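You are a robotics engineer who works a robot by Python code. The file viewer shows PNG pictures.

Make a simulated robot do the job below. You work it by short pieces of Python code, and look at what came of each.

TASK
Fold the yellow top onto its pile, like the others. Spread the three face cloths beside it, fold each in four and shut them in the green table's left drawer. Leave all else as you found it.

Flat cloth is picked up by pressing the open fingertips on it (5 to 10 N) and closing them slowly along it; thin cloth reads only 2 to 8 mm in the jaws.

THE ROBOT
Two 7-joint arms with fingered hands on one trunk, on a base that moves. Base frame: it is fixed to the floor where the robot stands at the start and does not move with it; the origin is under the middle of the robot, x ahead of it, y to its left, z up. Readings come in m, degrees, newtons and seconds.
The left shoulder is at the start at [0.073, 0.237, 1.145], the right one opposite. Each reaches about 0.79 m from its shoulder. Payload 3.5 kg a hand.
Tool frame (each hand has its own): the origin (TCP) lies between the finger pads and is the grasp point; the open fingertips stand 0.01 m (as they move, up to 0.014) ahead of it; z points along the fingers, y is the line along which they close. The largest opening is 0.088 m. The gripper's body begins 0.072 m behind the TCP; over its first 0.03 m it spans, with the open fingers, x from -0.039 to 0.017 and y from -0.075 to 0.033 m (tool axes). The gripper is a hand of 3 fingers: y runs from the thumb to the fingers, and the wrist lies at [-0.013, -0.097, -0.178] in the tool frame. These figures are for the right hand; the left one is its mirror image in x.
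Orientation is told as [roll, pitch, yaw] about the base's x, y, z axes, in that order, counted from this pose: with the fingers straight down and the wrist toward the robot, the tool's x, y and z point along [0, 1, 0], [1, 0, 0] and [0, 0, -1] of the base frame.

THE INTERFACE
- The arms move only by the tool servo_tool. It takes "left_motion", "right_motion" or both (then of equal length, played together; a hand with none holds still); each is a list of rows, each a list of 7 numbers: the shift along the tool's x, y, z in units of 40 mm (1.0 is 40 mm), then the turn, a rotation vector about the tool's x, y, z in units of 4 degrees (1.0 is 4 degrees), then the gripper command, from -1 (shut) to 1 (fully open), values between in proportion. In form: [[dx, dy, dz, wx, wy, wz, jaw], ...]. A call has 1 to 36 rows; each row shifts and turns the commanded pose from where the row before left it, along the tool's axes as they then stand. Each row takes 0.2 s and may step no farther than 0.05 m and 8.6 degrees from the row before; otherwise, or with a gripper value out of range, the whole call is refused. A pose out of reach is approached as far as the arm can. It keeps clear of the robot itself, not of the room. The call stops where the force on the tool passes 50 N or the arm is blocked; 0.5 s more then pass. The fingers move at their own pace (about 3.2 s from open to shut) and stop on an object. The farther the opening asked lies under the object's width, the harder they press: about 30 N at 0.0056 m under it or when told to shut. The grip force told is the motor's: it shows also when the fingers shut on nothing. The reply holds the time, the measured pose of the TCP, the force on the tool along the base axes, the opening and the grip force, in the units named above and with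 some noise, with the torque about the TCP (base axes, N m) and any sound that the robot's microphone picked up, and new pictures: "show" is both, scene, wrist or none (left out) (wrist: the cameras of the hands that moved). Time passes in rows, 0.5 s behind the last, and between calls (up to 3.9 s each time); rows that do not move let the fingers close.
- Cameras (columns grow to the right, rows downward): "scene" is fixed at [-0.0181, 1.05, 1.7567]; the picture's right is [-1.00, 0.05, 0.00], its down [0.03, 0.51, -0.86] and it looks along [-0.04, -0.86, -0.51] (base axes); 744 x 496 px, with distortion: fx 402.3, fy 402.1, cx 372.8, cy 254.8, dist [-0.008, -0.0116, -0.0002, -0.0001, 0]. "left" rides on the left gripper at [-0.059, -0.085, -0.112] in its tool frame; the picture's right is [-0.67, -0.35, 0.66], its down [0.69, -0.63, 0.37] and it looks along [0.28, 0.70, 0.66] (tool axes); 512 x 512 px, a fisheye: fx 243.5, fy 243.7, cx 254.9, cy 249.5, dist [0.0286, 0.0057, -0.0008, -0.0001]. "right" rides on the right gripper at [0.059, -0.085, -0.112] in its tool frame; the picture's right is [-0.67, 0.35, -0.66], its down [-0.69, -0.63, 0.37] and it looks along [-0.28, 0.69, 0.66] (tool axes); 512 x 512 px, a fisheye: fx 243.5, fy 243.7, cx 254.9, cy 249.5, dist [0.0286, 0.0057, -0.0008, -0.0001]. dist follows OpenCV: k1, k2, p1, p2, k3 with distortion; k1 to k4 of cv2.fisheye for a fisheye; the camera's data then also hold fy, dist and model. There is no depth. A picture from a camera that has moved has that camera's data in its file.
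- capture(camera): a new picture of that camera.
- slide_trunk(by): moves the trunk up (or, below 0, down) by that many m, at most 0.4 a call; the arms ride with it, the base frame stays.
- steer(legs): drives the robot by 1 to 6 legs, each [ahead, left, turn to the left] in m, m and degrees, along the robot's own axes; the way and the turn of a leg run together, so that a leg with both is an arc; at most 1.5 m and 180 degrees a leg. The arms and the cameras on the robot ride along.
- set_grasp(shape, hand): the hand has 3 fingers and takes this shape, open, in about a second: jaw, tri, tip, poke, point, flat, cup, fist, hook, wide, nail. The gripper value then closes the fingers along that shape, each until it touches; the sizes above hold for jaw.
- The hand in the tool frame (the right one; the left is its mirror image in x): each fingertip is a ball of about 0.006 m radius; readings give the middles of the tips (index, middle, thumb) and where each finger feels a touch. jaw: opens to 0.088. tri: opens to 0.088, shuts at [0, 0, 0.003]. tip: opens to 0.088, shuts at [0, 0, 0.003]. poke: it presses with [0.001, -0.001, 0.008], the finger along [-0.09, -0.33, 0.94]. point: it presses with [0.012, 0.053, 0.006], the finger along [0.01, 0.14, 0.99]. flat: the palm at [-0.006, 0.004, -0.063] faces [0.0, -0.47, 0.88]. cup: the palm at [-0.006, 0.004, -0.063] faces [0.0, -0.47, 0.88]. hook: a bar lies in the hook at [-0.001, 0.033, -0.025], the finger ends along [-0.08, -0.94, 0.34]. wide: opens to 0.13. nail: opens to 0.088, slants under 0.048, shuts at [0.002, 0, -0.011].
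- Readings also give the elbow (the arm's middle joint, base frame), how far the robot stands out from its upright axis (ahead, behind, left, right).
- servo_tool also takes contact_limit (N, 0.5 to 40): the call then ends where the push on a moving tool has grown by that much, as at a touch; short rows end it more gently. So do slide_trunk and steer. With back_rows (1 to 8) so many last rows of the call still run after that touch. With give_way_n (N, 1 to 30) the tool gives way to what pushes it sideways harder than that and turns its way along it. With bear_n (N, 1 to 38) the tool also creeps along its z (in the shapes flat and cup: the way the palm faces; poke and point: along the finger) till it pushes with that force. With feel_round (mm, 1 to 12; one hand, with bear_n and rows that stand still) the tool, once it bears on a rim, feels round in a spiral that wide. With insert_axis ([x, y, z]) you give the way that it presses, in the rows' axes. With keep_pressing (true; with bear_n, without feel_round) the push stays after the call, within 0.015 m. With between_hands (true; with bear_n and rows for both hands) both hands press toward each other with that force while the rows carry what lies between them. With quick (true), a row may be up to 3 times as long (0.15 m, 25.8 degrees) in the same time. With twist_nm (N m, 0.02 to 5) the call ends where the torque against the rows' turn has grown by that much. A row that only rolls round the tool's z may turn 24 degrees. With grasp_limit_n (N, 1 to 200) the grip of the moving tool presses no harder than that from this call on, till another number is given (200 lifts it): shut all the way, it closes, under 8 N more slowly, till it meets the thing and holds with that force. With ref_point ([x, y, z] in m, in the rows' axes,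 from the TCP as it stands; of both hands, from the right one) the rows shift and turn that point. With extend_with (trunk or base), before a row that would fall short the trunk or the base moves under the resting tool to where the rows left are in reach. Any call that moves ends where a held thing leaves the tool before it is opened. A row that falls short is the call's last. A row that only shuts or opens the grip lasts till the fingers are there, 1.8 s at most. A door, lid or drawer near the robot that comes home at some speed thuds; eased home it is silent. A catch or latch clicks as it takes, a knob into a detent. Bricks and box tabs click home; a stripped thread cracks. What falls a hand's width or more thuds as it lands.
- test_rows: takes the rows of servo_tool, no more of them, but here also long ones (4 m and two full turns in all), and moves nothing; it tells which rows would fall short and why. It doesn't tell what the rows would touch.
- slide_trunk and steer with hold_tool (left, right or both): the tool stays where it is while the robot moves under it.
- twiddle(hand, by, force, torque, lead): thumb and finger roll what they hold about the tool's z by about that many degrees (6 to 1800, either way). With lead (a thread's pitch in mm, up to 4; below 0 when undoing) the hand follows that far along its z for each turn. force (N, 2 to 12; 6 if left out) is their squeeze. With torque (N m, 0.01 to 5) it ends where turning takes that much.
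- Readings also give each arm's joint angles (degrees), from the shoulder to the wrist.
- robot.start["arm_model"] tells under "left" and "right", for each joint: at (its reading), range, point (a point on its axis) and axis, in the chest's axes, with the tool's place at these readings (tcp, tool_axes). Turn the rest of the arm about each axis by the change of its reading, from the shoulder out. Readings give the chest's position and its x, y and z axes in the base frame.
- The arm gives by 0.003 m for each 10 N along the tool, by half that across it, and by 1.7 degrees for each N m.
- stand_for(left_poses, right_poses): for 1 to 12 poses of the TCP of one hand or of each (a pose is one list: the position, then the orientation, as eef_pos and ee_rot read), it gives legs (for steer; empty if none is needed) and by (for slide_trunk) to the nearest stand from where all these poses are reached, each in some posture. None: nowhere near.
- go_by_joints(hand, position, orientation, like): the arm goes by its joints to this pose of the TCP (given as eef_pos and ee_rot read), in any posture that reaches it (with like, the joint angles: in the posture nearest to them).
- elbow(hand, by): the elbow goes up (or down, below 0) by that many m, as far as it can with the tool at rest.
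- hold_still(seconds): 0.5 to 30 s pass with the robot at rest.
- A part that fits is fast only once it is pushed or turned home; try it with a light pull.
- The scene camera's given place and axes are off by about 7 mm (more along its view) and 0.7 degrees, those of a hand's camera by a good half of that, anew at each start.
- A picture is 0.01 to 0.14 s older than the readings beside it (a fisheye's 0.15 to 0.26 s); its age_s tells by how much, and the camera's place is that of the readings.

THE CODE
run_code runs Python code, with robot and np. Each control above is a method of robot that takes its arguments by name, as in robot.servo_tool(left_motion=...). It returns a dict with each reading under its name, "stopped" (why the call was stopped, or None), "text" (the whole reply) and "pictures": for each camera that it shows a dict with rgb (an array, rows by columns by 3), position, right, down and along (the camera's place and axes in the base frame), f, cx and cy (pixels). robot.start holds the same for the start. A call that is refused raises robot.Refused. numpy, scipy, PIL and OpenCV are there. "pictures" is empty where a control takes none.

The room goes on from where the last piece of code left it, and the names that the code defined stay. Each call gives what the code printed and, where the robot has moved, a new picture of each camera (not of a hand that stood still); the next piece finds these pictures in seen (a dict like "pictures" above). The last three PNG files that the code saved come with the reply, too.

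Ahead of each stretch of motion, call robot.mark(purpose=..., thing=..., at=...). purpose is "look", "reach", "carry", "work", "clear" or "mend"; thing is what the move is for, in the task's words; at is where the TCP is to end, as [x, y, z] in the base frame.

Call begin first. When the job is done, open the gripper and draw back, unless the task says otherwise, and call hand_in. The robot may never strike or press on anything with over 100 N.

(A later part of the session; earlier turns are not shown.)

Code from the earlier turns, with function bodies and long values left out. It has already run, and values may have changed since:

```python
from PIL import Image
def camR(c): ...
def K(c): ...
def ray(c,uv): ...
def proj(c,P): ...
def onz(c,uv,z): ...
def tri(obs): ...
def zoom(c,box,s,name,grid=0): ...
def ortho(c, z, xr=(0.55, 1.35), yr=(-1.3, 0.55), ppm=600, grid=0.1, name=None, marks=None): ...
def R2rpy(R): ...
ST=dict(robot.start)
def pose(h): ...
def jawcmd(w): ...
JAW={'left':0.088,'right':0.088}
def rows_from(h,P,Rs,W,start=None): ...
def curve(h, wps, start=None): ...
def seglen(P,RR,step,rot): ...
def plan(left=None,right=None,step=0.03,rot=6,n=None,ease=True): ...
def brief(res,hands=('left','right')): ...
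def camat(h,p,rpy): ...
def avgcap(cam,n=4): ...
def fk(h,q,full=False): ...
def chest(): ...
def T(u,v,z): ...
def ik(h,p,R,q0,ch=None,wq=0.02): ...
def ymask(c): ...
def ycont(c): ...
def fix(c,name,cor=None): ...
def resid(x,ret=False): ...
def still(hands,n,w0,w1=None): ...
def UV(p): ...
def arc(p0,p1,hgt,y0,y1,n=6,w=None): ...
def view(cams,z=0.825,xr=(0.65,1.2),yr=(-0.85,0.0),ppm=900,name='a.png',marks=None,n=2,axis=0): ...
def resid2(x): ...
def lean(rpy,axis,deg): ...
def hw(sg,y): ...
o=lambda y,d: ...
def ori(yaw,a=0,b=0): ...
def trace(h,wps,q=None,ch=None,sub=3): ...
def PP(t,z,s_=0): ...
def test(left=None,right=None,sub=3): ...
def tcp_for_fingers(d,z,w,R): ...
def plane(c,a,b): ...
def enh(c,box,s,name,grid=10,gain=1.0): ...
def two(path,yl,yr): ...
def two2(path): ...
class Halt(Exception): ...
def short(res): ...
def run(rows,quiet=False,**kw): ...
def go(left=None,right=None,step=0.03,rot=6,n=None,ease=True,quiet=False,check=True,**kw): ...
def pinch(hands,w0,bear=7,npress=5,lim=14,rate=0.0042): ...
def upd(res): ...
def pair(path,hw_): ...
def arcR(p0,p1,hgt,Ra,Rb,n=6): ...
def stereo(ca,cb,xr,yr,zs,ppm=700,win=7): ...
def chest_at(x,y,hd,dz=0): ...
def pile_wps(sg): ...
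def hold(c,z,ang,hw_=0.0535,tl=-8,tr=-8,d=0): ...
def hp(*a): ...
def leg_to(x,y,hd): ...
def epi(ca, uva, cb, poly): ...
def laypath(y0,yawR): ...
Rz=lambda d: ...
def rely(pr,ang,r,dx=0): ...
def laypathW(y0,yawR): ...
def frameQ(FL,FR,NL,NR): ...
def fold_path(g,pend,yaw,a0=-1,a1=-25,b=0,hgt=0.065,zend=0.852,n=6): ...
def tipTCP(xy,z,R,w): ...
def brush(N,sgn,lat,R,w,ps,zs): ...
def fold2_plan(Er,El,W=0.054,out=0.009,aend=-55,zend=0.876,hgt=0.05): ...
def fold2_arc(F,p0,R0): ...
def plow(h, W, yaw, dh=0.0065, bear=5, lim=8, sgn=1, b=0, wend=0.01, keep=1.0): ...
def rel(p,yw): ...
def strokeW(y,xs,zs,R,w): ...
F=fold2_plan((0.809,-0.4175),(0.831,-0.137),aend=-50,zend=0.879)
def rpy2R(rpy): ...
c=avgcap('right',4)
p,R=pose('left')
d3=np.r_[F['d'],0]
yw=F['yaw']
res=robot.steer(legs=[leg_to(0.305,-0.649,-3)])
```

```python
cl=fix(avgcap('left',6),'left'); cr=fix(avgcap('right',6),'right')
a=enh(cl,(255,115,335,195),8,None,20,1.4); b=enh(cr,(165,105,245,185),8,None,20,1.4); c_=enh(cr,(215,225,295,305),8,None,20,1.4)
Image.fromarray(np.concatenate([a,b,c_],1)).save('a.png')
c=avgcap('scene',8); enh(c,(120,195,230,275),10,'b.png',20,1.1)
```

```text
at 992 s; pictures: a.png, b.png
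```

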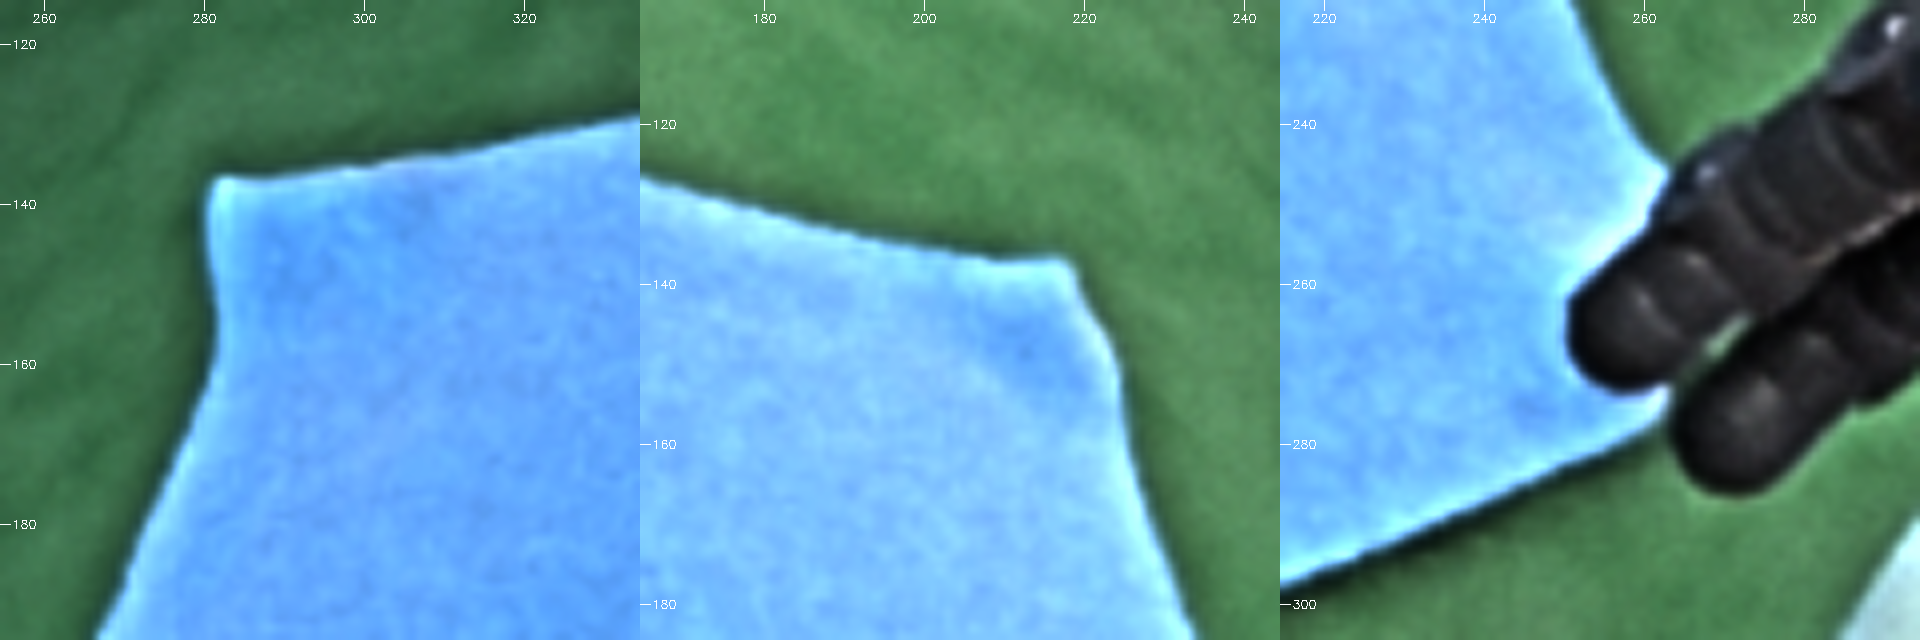

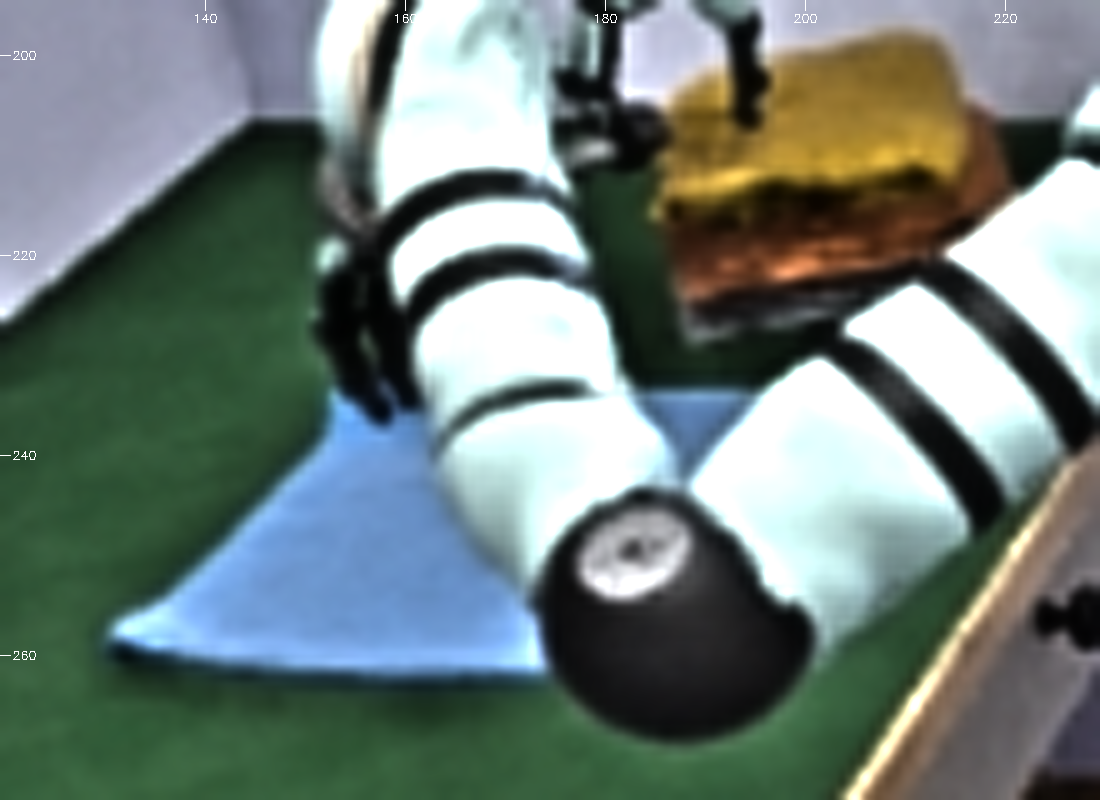

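```python
cs_=fix(c,'scene')
print(tri([cs_,cr],[(130.5,258),(217.5,137.5)]) if tri.__code__.co_argcount==2 else '')
```

```text
at 992 s; pictures: none, as the robot has not moved
```

```python
print(tri([(cs_,(130.5,258)),(cr,(217.5,137.5))]))
print(tri([(cs_,(153,233.5)),(cl,(281.5,137))]))
for z in (0.83,0.835,0.84,0.845): print(z,onz(cl,(281.5,137),z),onz(cr,(217.5,137.5),z))
```

```text
(array([ 0.9945, -0.534 ,  0.8384]), array([0.0002, 0.0002]))
(array([ 1.0075, -0.7944,  0.8306]), array([0.0045, 0.0045]))
0.83 [[ 1.0155 -0.8004  0.83  ]] [[ 1.005  -0.5253  0.83  ]]
0.835 [[ 1.009  -0.7943  0.835 ]] [[ 0.9989 -0.5304  0.835 ]]
0.84 [[ 1.0025 -0.7882  0.84  ]] [[ 0.9928 -0.5356  0.84  ]]
0.845 [[ 0.9961 -0.7821  0.845 ]] [[ 0.9867 -0.5407  0.845 ]]
at 992 s; pictures: none, as the robot has not moved
```

```python
ims=[ortho(c_,z,(0.58,0.98),(-1.15,-0.75),1200,grid=0.05) for c_,z in ((cr,0.83),(cr,0.89),(cl,0.89))]
Image.fromarray(np.concatenate(ims,1)).save('a.png')
FL,FR,NL,NR,e_,n_,ang=frameQ((1.002,-0.525),(0.997,-0.795),(0.730,-0.507),(0.721,-0.79))
ang=-1.8; e_=np.array([np.cos(np.radians(ang)),np.sin(np.radians(ang))]); n_=np.array([-e_[1],e_[0]])
W0=0.042
gL=np.array([1.001-0.037,-0.562,0.837]); gR=np.array([0.997-0.037,-0.754,0.837])
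RL=ori(ang,-1); RR=ori(ang,-1)
eL=np.array([0.728+0.013+0.059,-0.551]); eR=np.array([0.722+0.013+0.059,-0.745])
appL=[(gL+[-0.03,0.008,0.06],ori(ang-6,-3),W0),(gL+[0,0,0.014],RL,W0),(gL,RL,W0)]
appR=[(gR+[-0.03,-0.008,0.06],ori(ang+6,-3),W0),(gR+[0,0,0.014],RR,W0),(gR,RR,W0)]
fL=fold_path(gL,eL,ang,-1,-50,0,hgt=0.055,zend=0.875); fR=fold_path(gR,eR,ang,-1,-50,0,hgt=0.055,zend=0.875)
t=test(left=appL+fL,right=appR+fR)
```

```text
27 rows: ['every row is in reach']
at 992 s; pictures: scene, a.png
```

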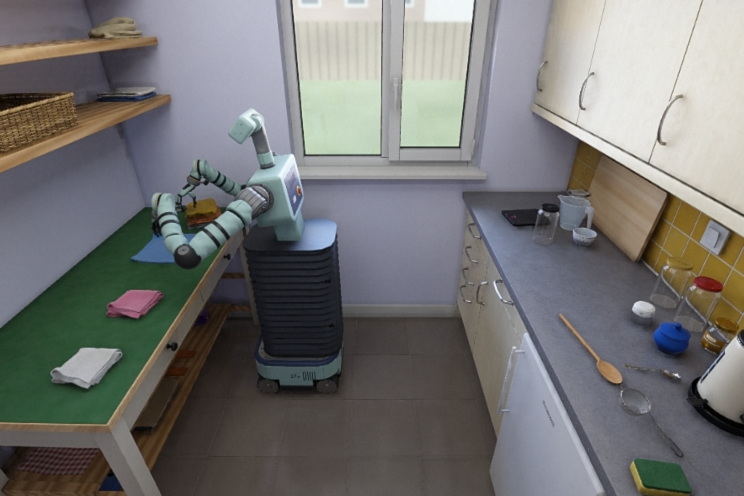

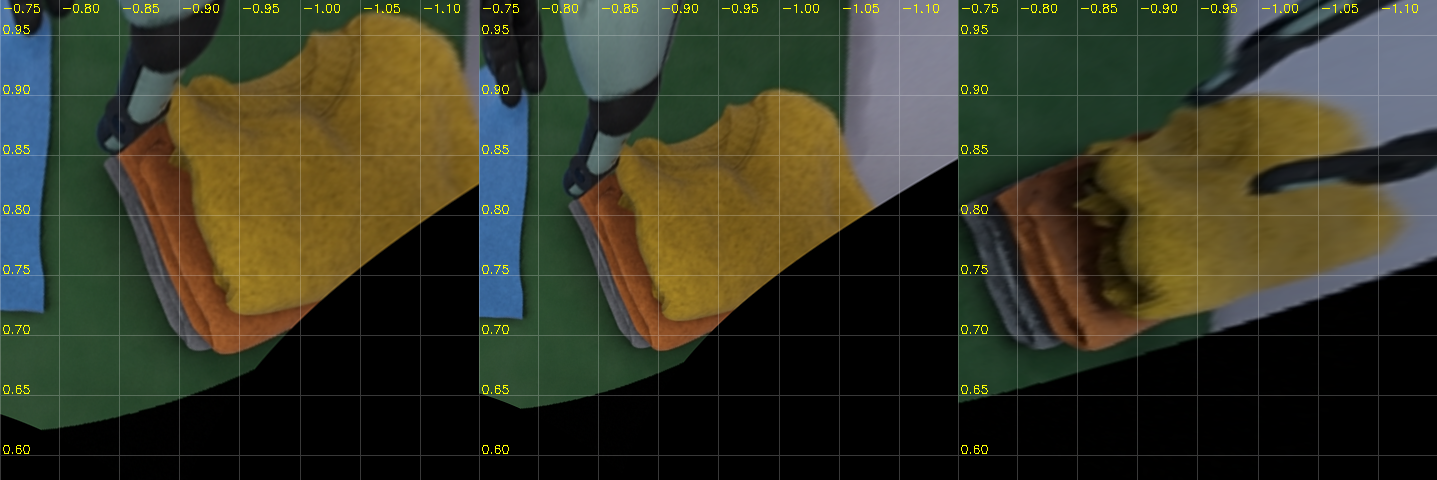

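```python
robot.mark(purpose="reach",thing="blue face cloth, far corners",at=[float(x) for x in gL])
r=go(left=appL,right=appR,step=0.028)
r=pinch(['left','right'],W0,bear=7,npress=4,lim=7,rate=0.0038)
JAW['left']=0.0;JAW['right']=0.0
cs=view(['left','right','scene'],z=0.825,xr=(0.68,1.08),yr=(-0.87,-0.44),ppm=1000,axis=1)
```

```text
L [0.964, -0.5641, 0.8374] [0.1, -0.9, -2.0] F [-2.4, 1.9, 3.0] w 0.0422 g 0.0 elb [0.647, -0.358, 0.993] q [59.9, 27.2, -41.0, 74.1, 49.8, -84.6, 71.2]
R [0.9603, -0.7559, 0.8373] [0.0, -0.9, -1.8] F [1.2, 0.2, 2.6] w 0.0422 g 0.0 elb [0.612, -0.908, 0.969] q [58.4, 12.7, -26.9, 67.1, 37.8, -86.9, 61.2]
   left joints allow a turn about the tool's z of : [80.0, -70.0]
   right joints allow a turn about the tool's z of : [60.0, -70.0]
pressed [('left', 0.8352, 4.8), ('right', 0.8356, 5.9)]
left [0.9642, -0.5638, 0.8333] w 0.017 g 6.8 Fz 7.1 tips [[-0.0047, 0.0109, 0.0016], [0.009, 0.0139, 0.0035], [-0.0014, -0.0085, 0.0012]]
right [0.9606, -0.7557, 0.834] w 0.0184 g 7.2 Fz 7.3 tips [[0.0044, 0.0124, 0.0017], [-0.0093, 0.0149, 0.0033], [-0.0008, -0.0083, 0.0007]]
at 999 s; pictures: scene, right, left, a.png
```

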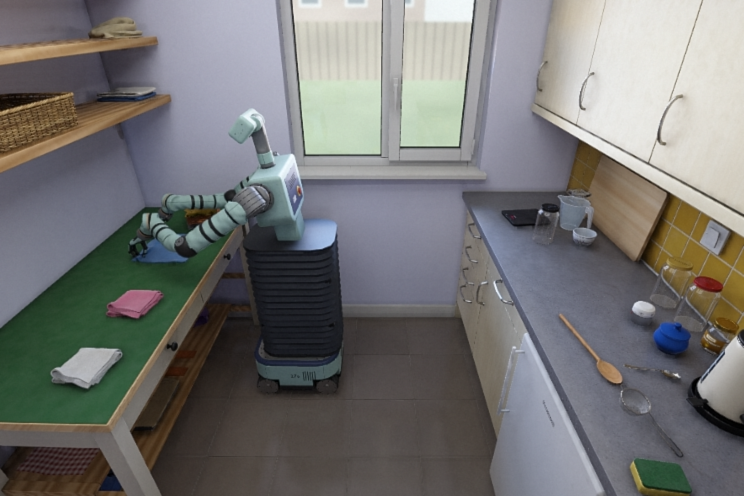

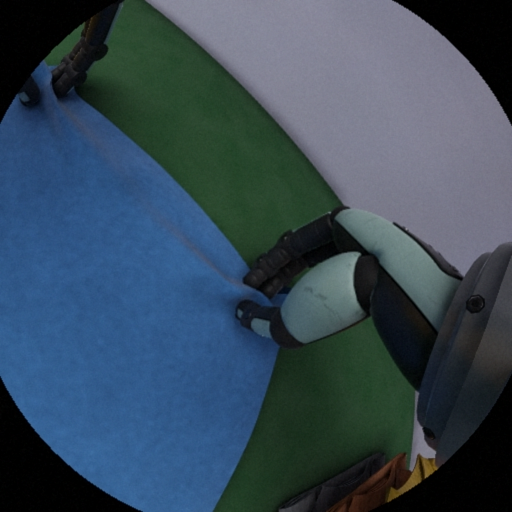

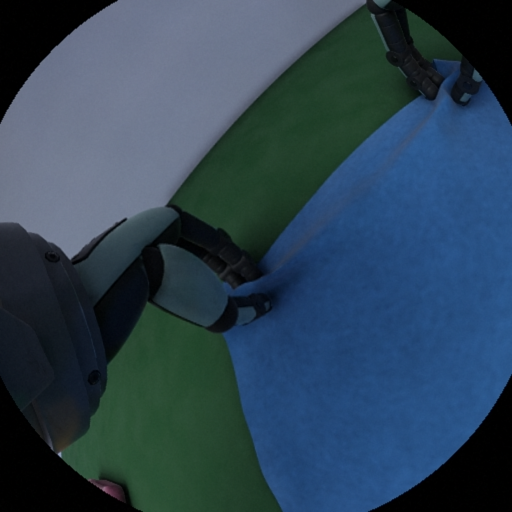

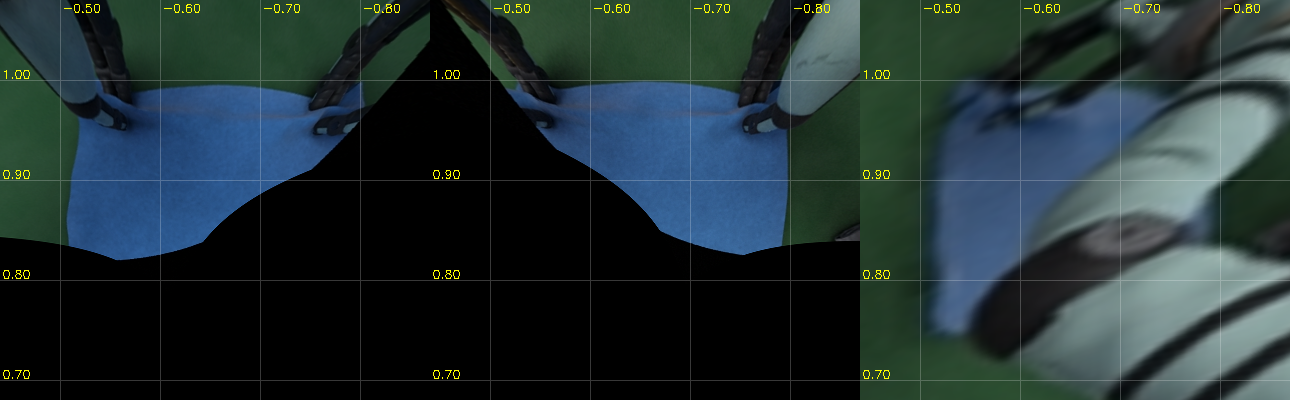

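```python
eL=np.array([0.807,-0.553]); eR=np.array([0.799,-0.746])
robot.mark(purpose="work",thing="blue face cloth, first fold",at=[float(eL[0]),float(eL[1]),0.875])
pL,RLn=pose('left'); pR,RRn=pose('right')
fL=[(pL+[0,0,0.005],RLn,0)]+fold_path(pL,eL,ang,-1,-50,0,hgt=0.055,zend=0.876)
fR=[(pR+[0,0,0.005],RRn,0)]+fold_path(pR,eR,ang,-1,-50,0,hgt=0.055,zend=0.876)
r=go(left=fL,right=fR,step=0.014)
cs=view(['left','right','scene'],z=0.828,xr=(0.68,1.0),yr=(-0.87,-0.44),ppm=1200,axis=1)
c=avgcap('scene',8); enh(c,(130,205,230,275),10,'b.png',20,1.1)
```

```text
L [0.8063, -0.5532, 0.8739] [-0.2, -49.8, -1.3] F [-1.3, -0.3, 2.4] w 0.0048 g 7.7 elb [0.513, -0.264, 0.911] q [28.8, 38.6, -57.4, 121.3, -22.4, -87.5, 108.9]
R [0.7981, -0.7457, 0.8733] [0.0, -49.6, -1.7] F [0.8, 4.8, 2.4] w 0.0065 g 6.9 elb [0.451, -0.996, 0.872] q [23.5, 25.2, -50.9, 116.9, -30.0, -76.9, 94.4]
   left joints allow a turn about the tool's z of : [150.0, -70.0]
   right joints allow a turn about the tool's z of : [50.0, -150.0]
at 1003 s; pictures: scene, right, left, a.png, b.png
```

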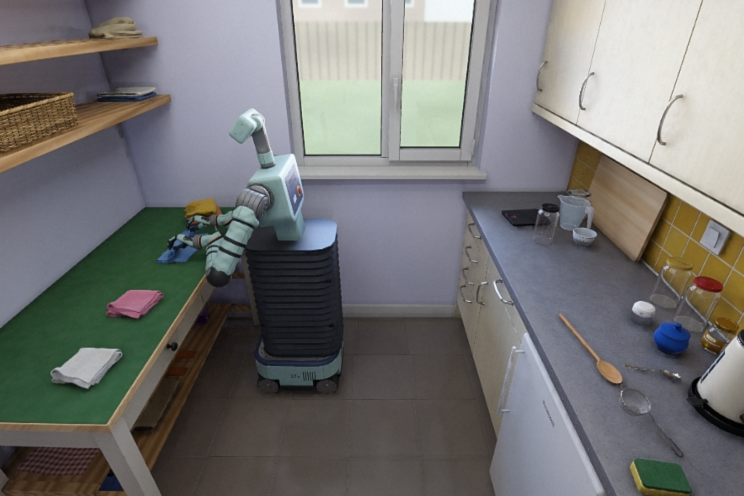

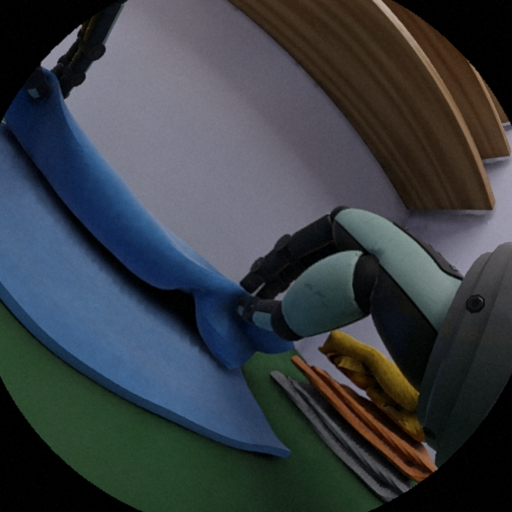

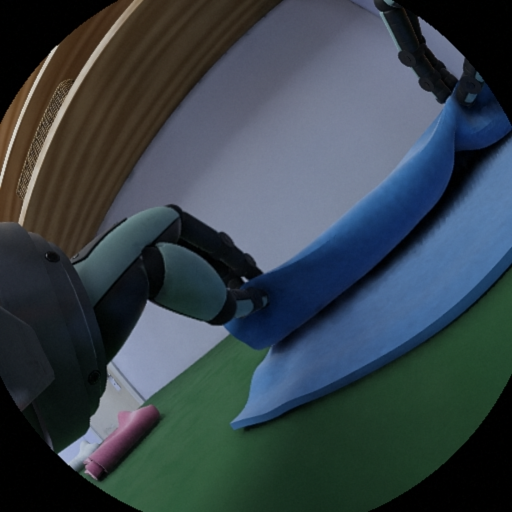

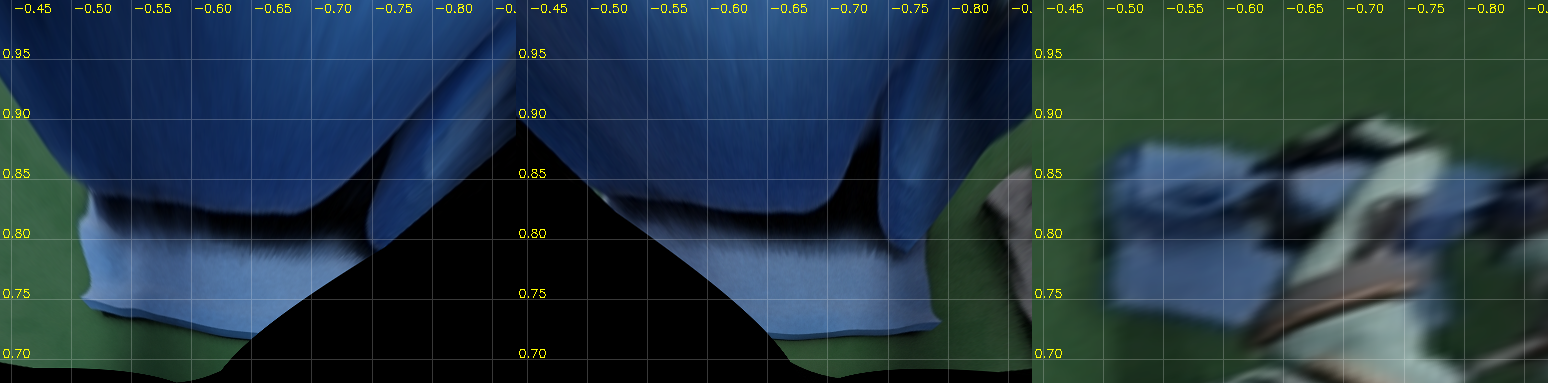

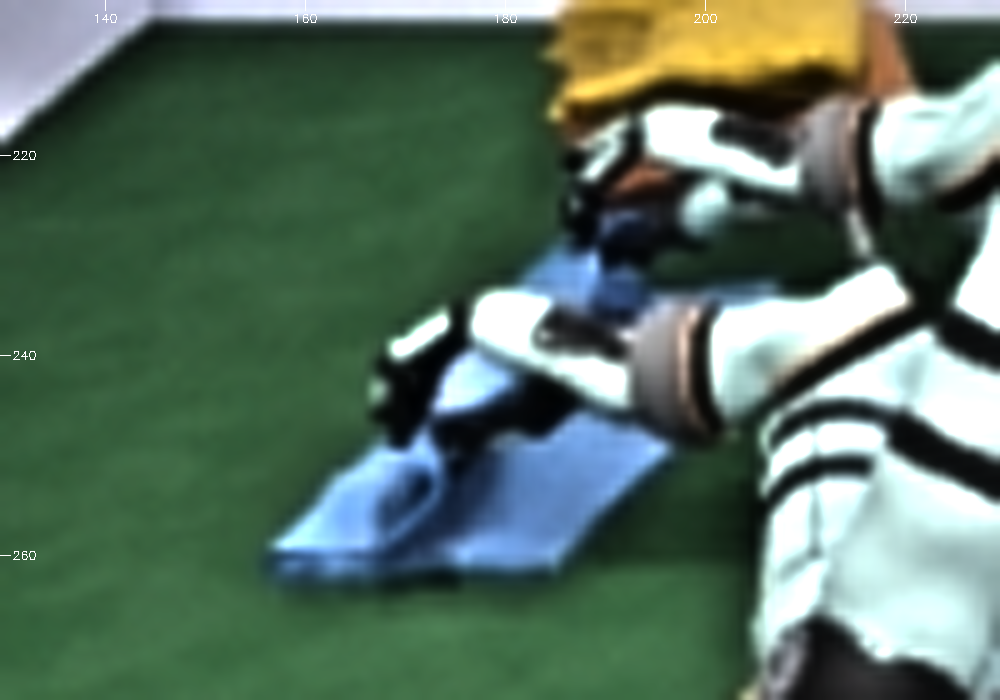

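```python
d3=np.r_[-e_,0]; n3=np.r_[n_,0]
pL,_=pose('left'); pR,_=pose('right')
def rel(p,yw,s):
    q=p+s*n3*0.004
    return [(q+d3*0.006+[0,0,-.005],ori(yw,-54),0),(q+d3*0.009+[0,0,-.003],ori(yw,-50),0.022),(q+d3*0.015+[0,0,.003],ori(yw,-32),0.044),(q+d3*0.012+[0,0,.010],ori(yw-s*8,-10),0.054)]
robot.mark(purpose="work",thing="blue face cloth, lay the folded edge down",at=[float(x) for x in pL+d3*0.012+[0,0,.01]])
r=go(left=rel(pL,ang,1),right=rel(pR,ang,-1),n=11)
cs=view(['left','right'],z=0.834,xr=(0.68,0.94),yr=(-0.85,-0.46),ppm=1900,axis=1)
```

```text
L [0.7948, -0.5489, 0.8837] [0.2, -10.2, -10.0] F [-2.7, 1.5, 2.6] w 0.0547 g 0.1 elb [0.559, -0.272, 0.937] q [37.2, 38.1, -36.7, 126.7, 47.9, -106.7, 85.9]
R [0.7858, -0.7492, 0.8833] [0.1, -10.1, 6.4] F [0.1, 1.0, 1.1] w 0.0534 g 0.0 elb [0.493, -0.939, 0.873] q [30.3, 13.1, -26.8, 122.1, 36.6, -112.4, 66.7]
   left joints allow a turn about the tool's z of : [310.0, -70.0]
   right joints allow a turn about the tool's z of : [40.0, -310.0]
at 1006 s; pictures: scene, right, left, a.png
```

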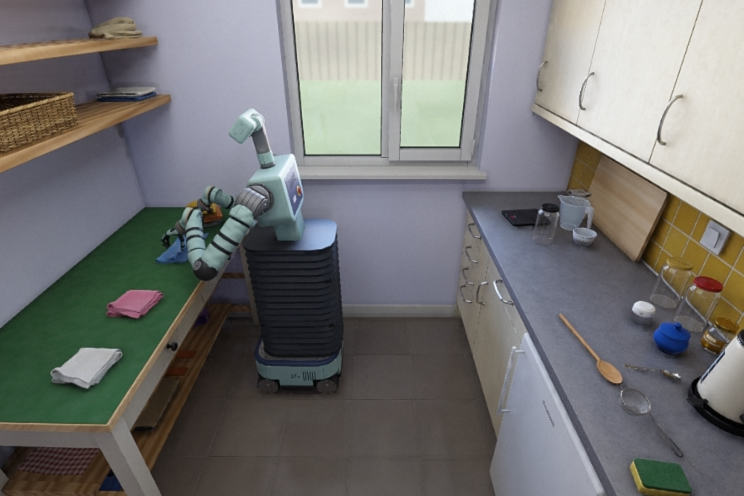

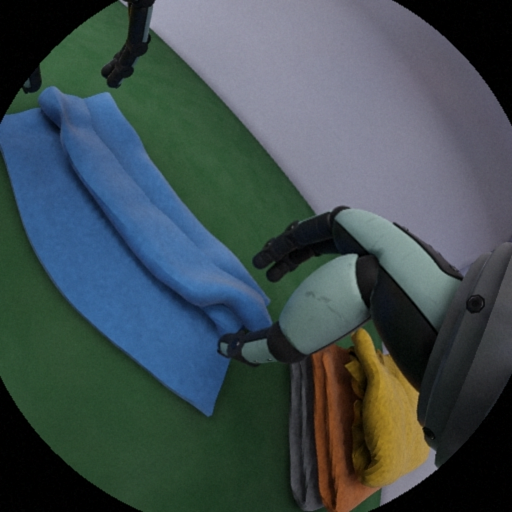

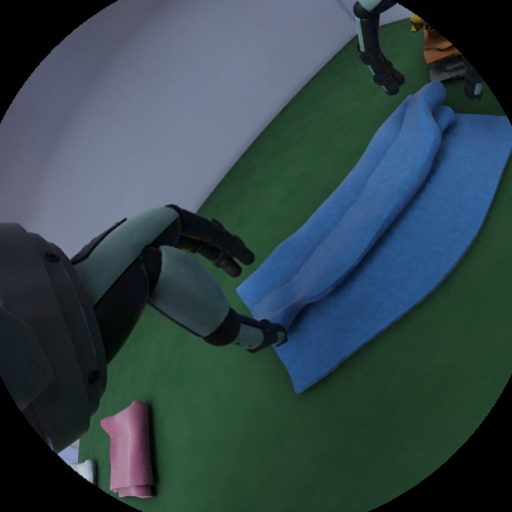

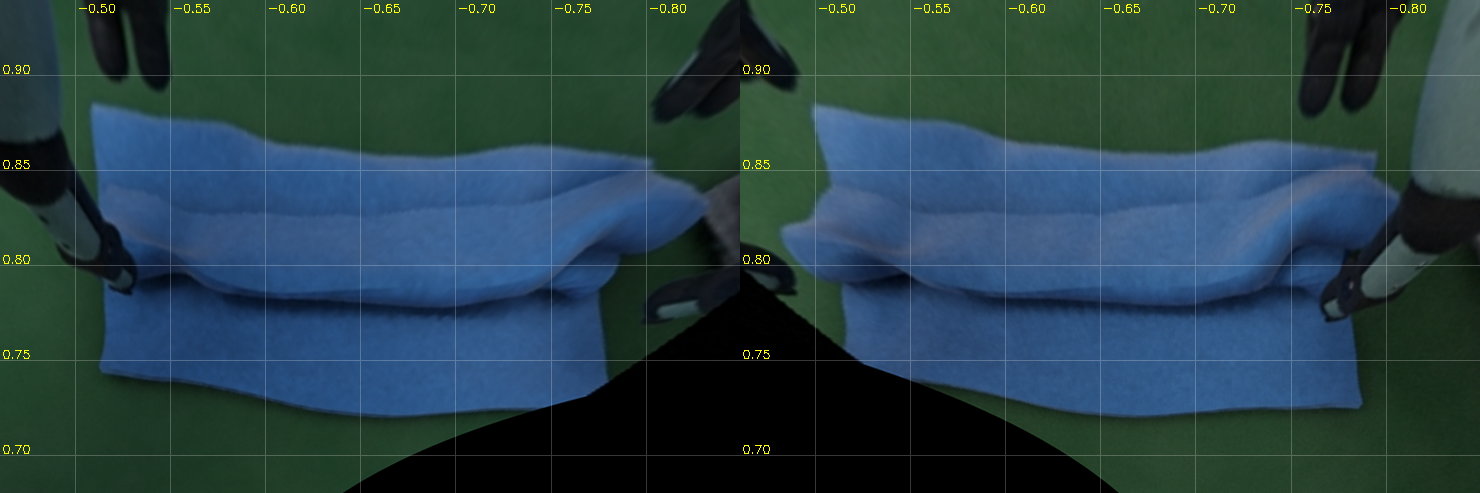

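```python
cl=cs['left'];cr=cs['right']
a=enh(cl,(375,60,485,170),7,None,20,1.5); b=enh(cr,(20,65,130,175),7,None,20,1.5)
c1=enh(cr,(175,245,285,355),7,None,20,1.5); d=enh(cl,(220,250,330,360),7,None,20,1.5)
Image.fromarray(np.concatenate([np.concatenate([a,b],1),np.concatenate([c1,d],1)],0)).save('a.png')
```

```text
at 1006 s; pictures: a.png
```

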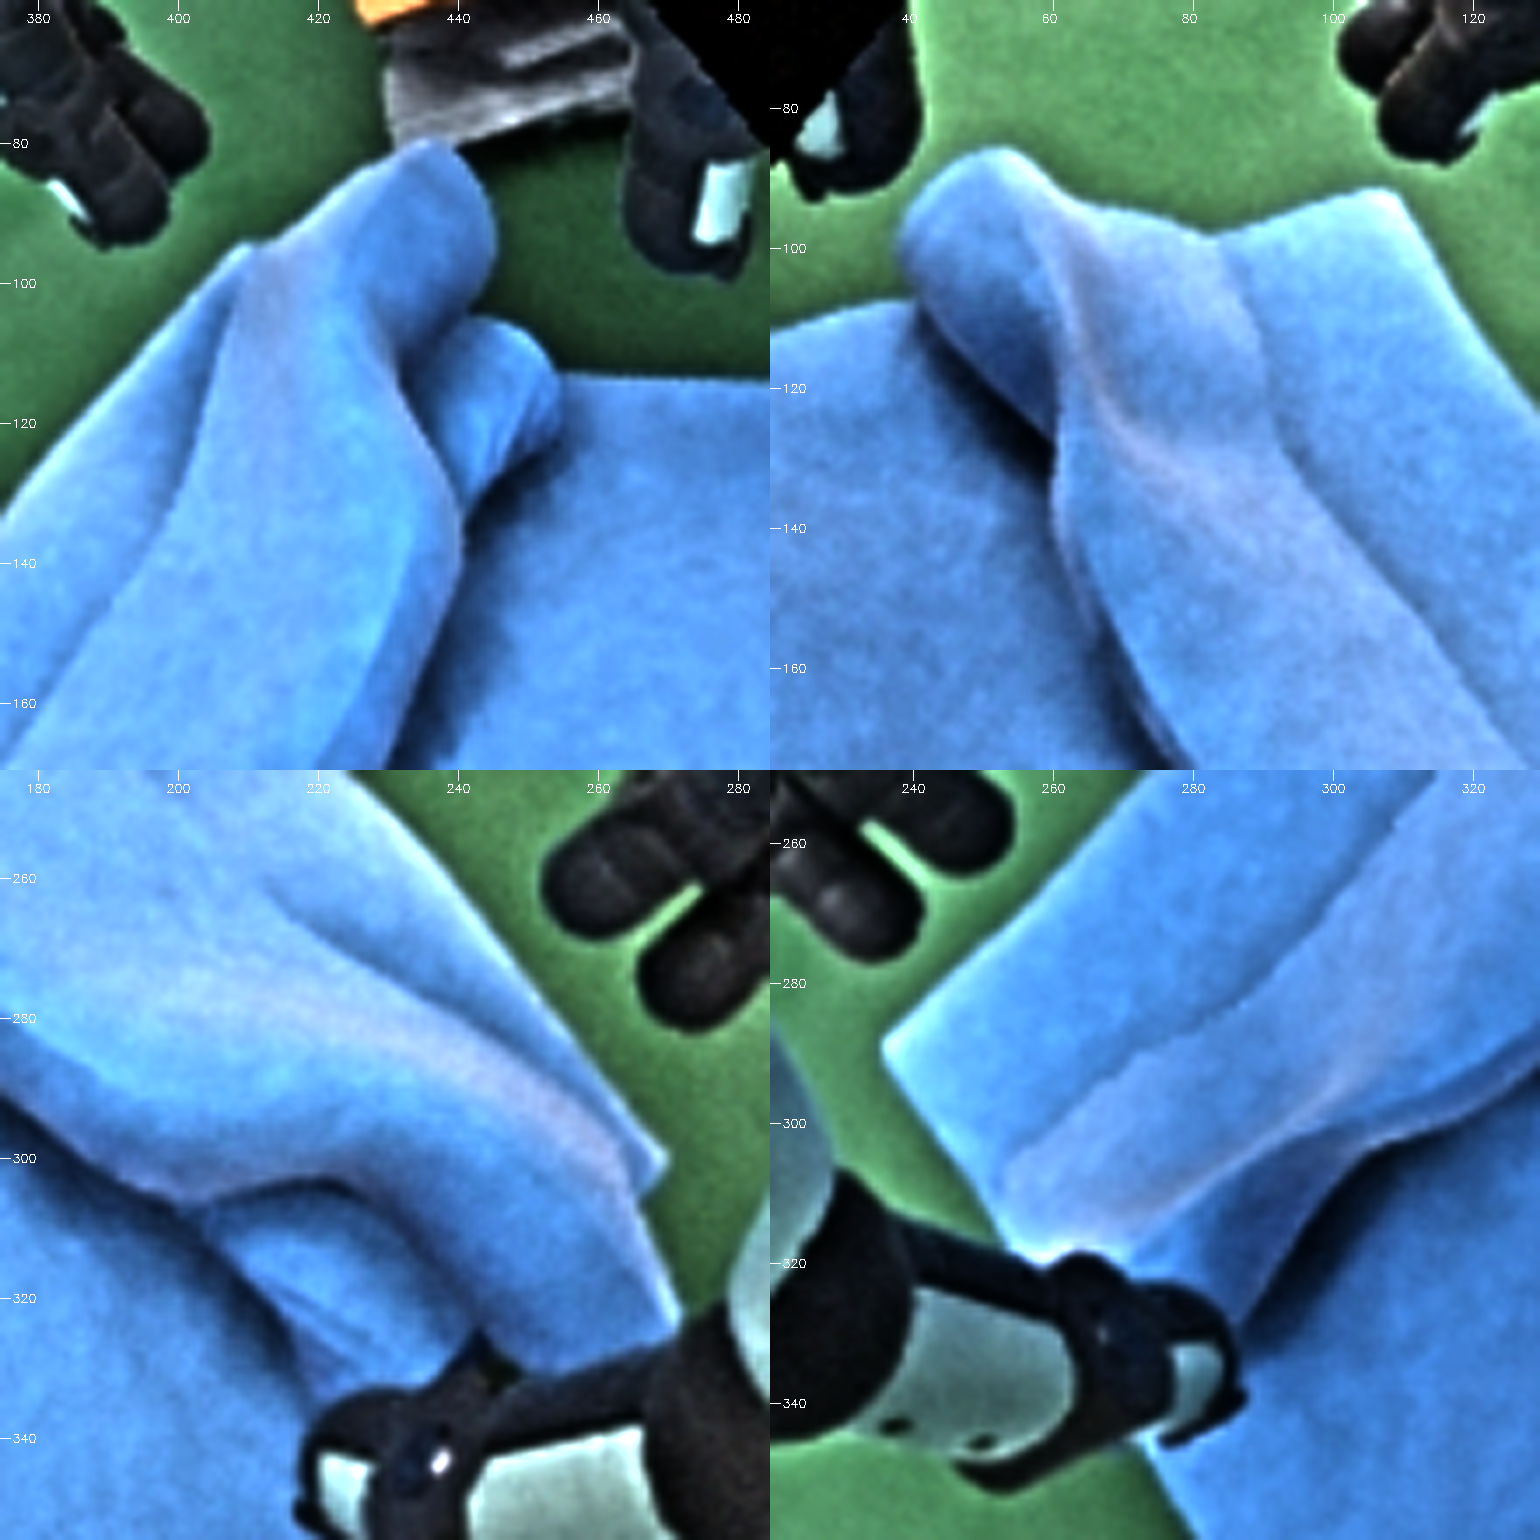

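```python
w=0.054
RbL=ori(ang-22,14); RbR=ori(ang+22,14)
bl=strokeW(-0.560,[0.848,0.845,0.834,0.783,0.779],[0.866,0.845,0.8385,0.8385,0.862],RbL,w)
br=strokeW(-0.738,[0.850,0.847,0.838,0.778,0.774],[0.868,0.846,0.839,0.8385,0.862],RbR,w)
t=test(left=bl,right=br)
if t['ok']:
    robot.mark(purpose="work",thing="blue face cloth, stroke the hem out",at=[float(x) for x in bl[-1][0]])
    r=go(left=bl,right=br,step=0.014)
    cs=view(['left','right'],z=0.829,xr=(0.68,0.94),yr=(-0.85,-0.46),ppm=1800,axis=1)
```

```text
15 rows: ['every row is in reach']
L [0.7504, -0.5473, 0.8736] [-0.5, 14.0, -24.1] F [-3.1, 0.0, 1.5] w 0.0551 g 0.1 elb [0.594, -0.267, 0.976] q [46.4, 42.1, -37.9, 121.0, 85.3, -117.5, 82.5]
R [0.7457, -0.7486, 0.8726] [0.0, 13.8, 19.7] F [1.7, -1.0, -0.4] w 0.0537 g 0.1 elb [0.537, -0.944, 0.9] q [39.2, 15.4, -24.8, 115.7, 79.9, -142.8, 80.0]
   left joints allow a turn about the tool's z of : [120.0, -60.0]
   right joints allow a turn about the tool's z of : [20.0, -120.0]
at 1010 s; pictures: scene, right, left, a.png
```

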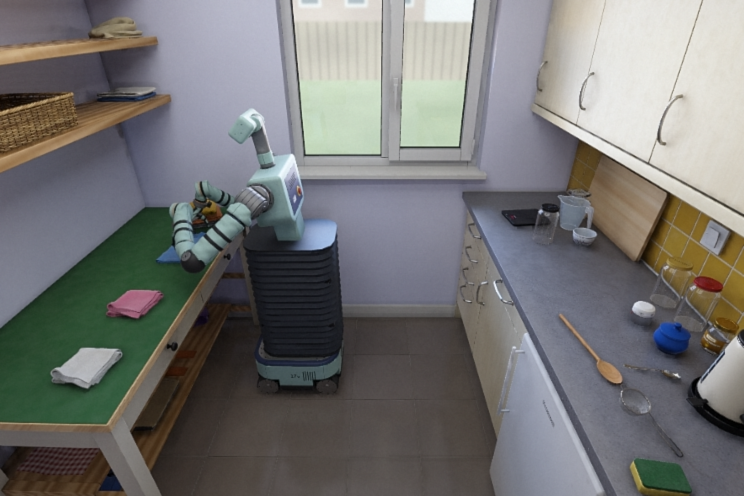

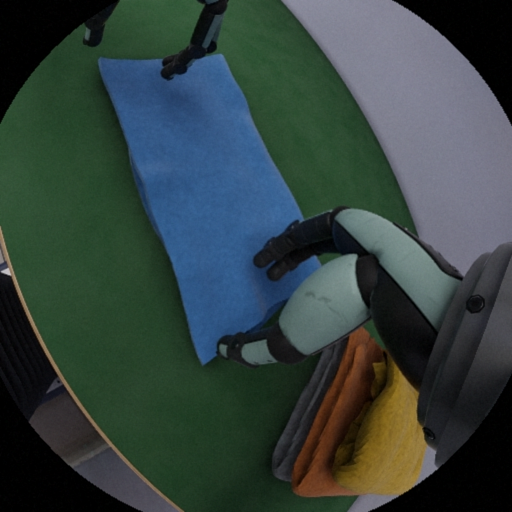

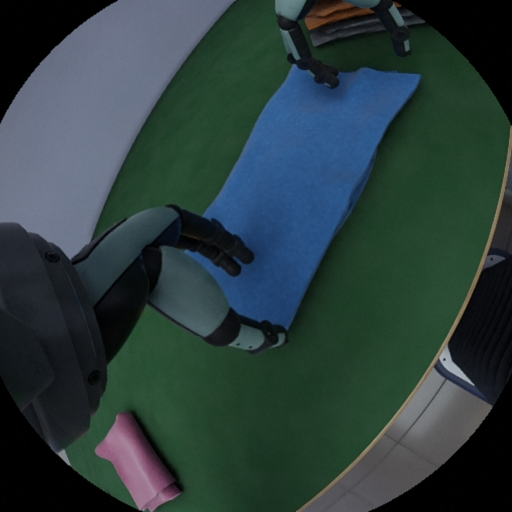

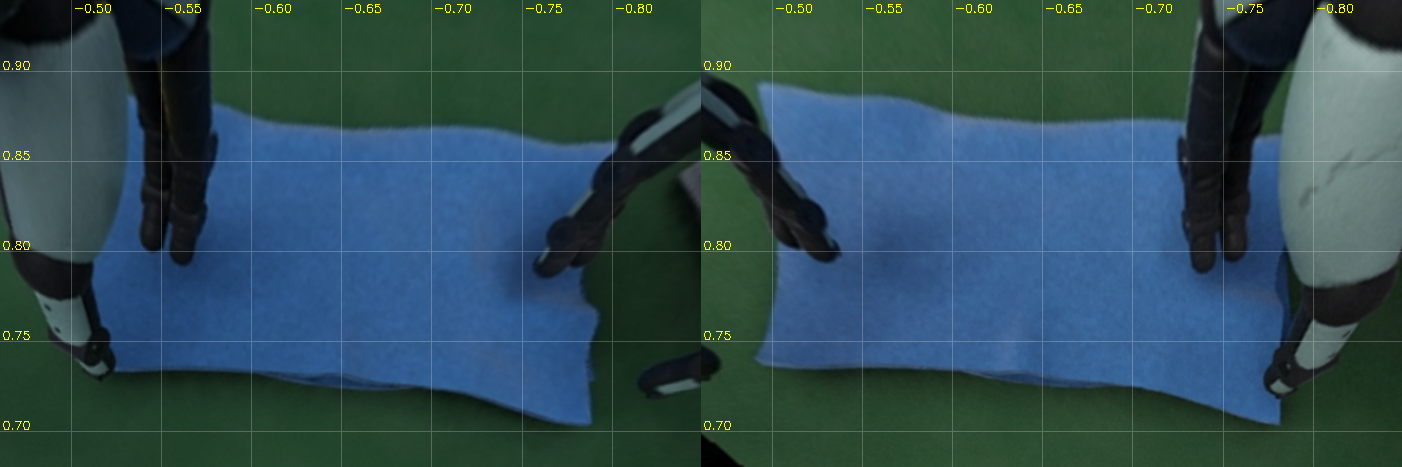

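```python
br=strokeW(-0.762,[0.815,0.829,0.834,0.851,0.853,0.852],[0.856,0.841,0.8355,0.8355,0.842,0.868],RbR,w)
robot.mark(purpose="work",thing="blue face cloth, smooth the edges together",at=[float(x) for x in br[-1][0]])
r=go(right=br,step=0.011)
cs=view(['left','right'],z=0.829,xr=(0.68,0.94),yr=(-0.85,-0.46),ppm=1800,axis=1)
```

```text
R [0.8228, -0.7733, 0.8795] [0.0, 14.1, 20.2] F [0.3, -0.6, -0.7] w 0.0554 g 0.0 elb [0.573, -0.942, 0.931] q [47.2, 16.1, -18.7, 98.7, 74.1, -130.3, 62.1]
   right joints allow a turn about the tool's z of : [70.0, -120.0]
at 1013 s; pictures: scene, right, a.png
```

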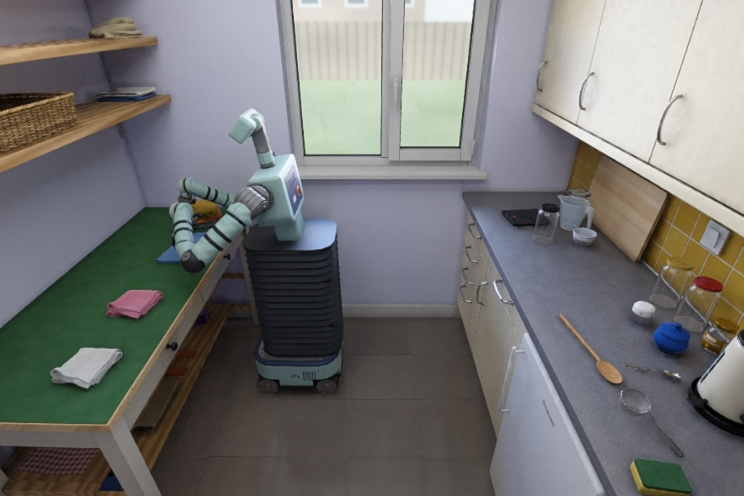

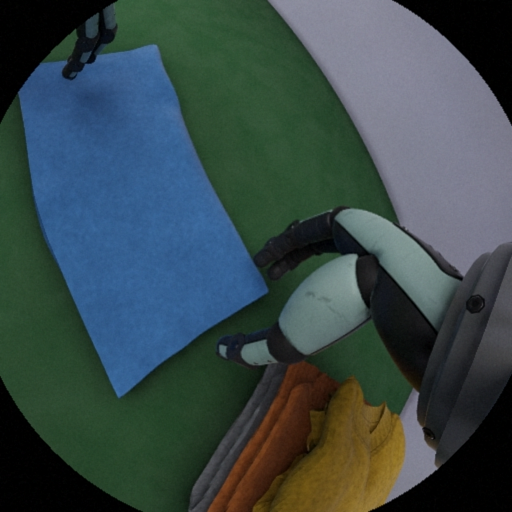

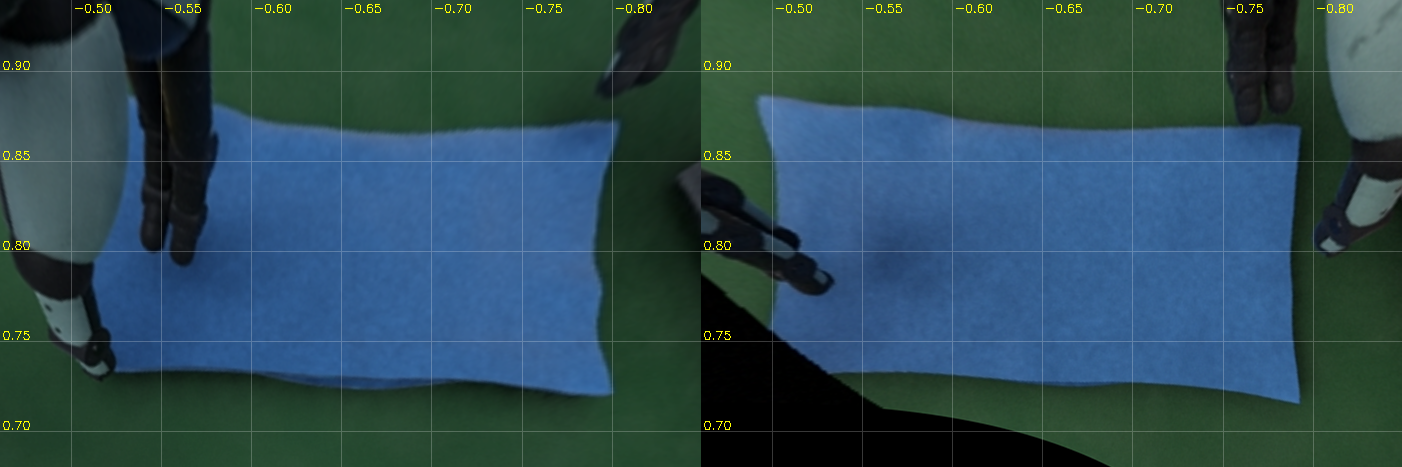

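```python
F=fold2_plan((0.793,-0.7895),(0.807,-0.505),aend=-50,zend=0.879)
Rp=ori(F['yaw'],F['a0'])
wl=[(np.array([0.775,-0.60,0.91]),ori(-50,10),0.054),(F['P0']+[0.0,0.012,0.04],ori(F['yaw']+3,F['a0']),0.054),(F['P0']+[0,0,0.001],Rp,0.054)]
wr=[(np.array([0.805,-0.83,0.965]),ori(30,8),0.054),(np.array([0.785,-0.94,0.995]),ori(48,0),0.054),(np.array([0.78,-0.955,0.998]),ori(50,0),0.054)]
t=test(left=wl+fold2_arc(F,F['Pg'],ori(F['yaw'],16)),right=wr)
if t['ok']:
    robot.mark(purpose="reach",thing="blue face cloth, right end",at=[float(x) for x in F['P0']])
    r=go(left=wl,right=wr,step=0.028,rot=7)
    cs=view(['left','right'],z=0.829,xr=(0.68,0.95),yr=(-0.88,-0.58),ppm=1800,axis=1)
```

```text
27 rows: ['every row is in reach']
L [0.7956, -0.765, 0.8389] [-0.1, 5.8, -92.5] F [-1.0, 1.2, 1.3] w 0.0551 g 0.0 elb [0.648, -0.451, 0.988] q [64.5, 10.4, -44.6, 72.0, 90.4, -90.0, -6.3]
R [0.78, -0.954, 0.9979] [-0.2, 0.0, 50.2] F [0.4, 0.0, 1.3] w 0.0554 g 0.1 elb [0.531, -1.074, 0.969] q [40.7, 40.3, 10.4, 108.5, 120.7, -136.3, 30.4]
   left joints allow a turn about the tool's z of : [40.0, -110.0]
   right joints allow a turn about the tool's z of : [110.0, -60.0]
at 1017 s; pictures: scene, right, left, a.png
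```

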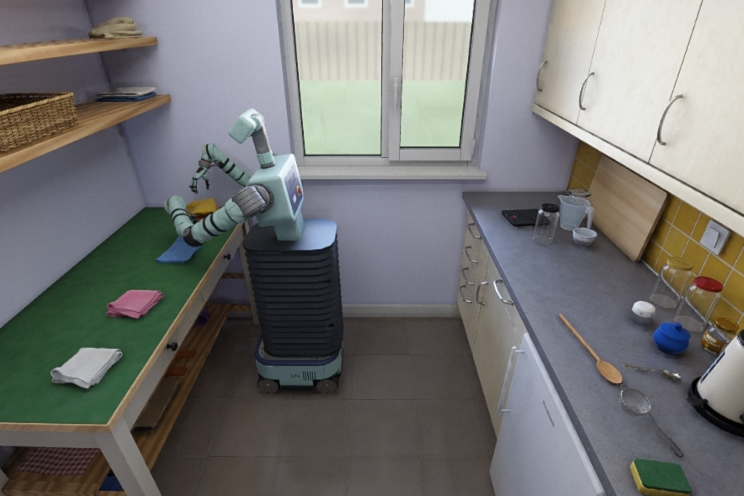

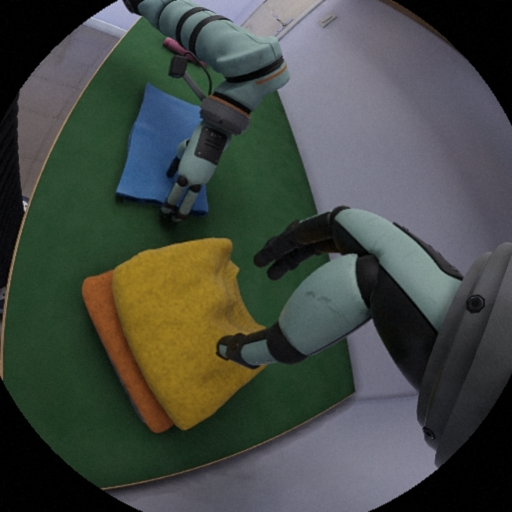

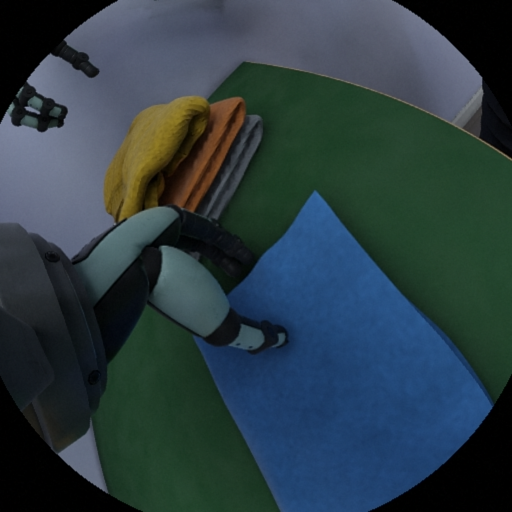

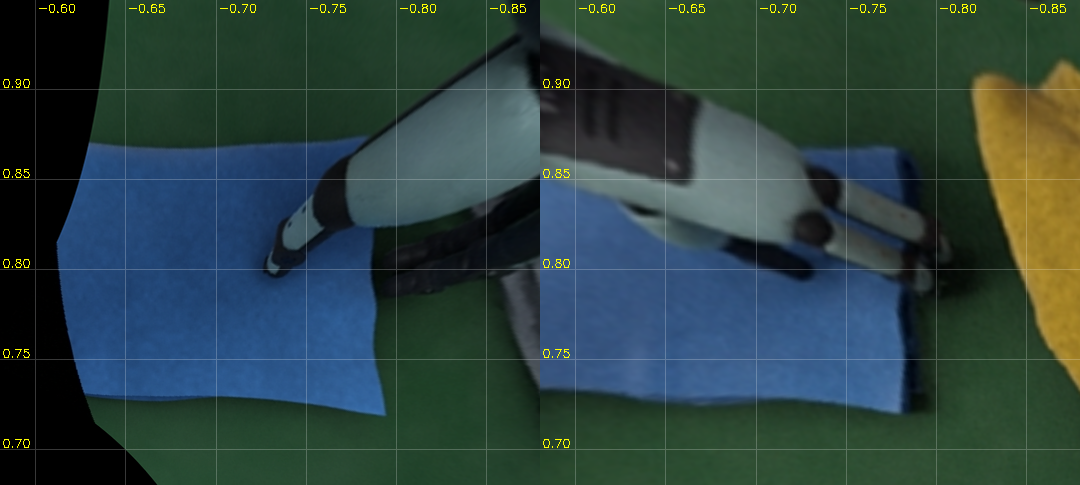

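```python
r=plow('left',0.054,F['yaw'])
c=avgcap('right',4); enh(c,(100,140,230,240),8,'a.png',20,1.5)
```

```text
pressed [0.796, -0.7653, 0.8353] [-1.4, 1.4, 5.1]
L [0.7964, -0.7452, 0.8343] [0.2, 14.8, -92.9] F [-2.5, -1.8, 4.1] w 0.0163 g 8.2 elb [0.656, -0.454, 1.001] q [67.6, 11.0, -48.4, 70.9, 91.7, -96.7, -1.1]
   left_mean force : [-2.91, -1.6, 4.63]
   right_mean force : [0.4, 0.36, 1.35]
   left joints allow a turn about the tool's z of : [40.0, -120.0]
[[-0.0057, 0.0121, 0.0015], [0.0095, 0.0116, 0.0017], [-0.0004, -0.0081, 0.0008]]
at 1021 s; pictures: scene, left, a.png
```

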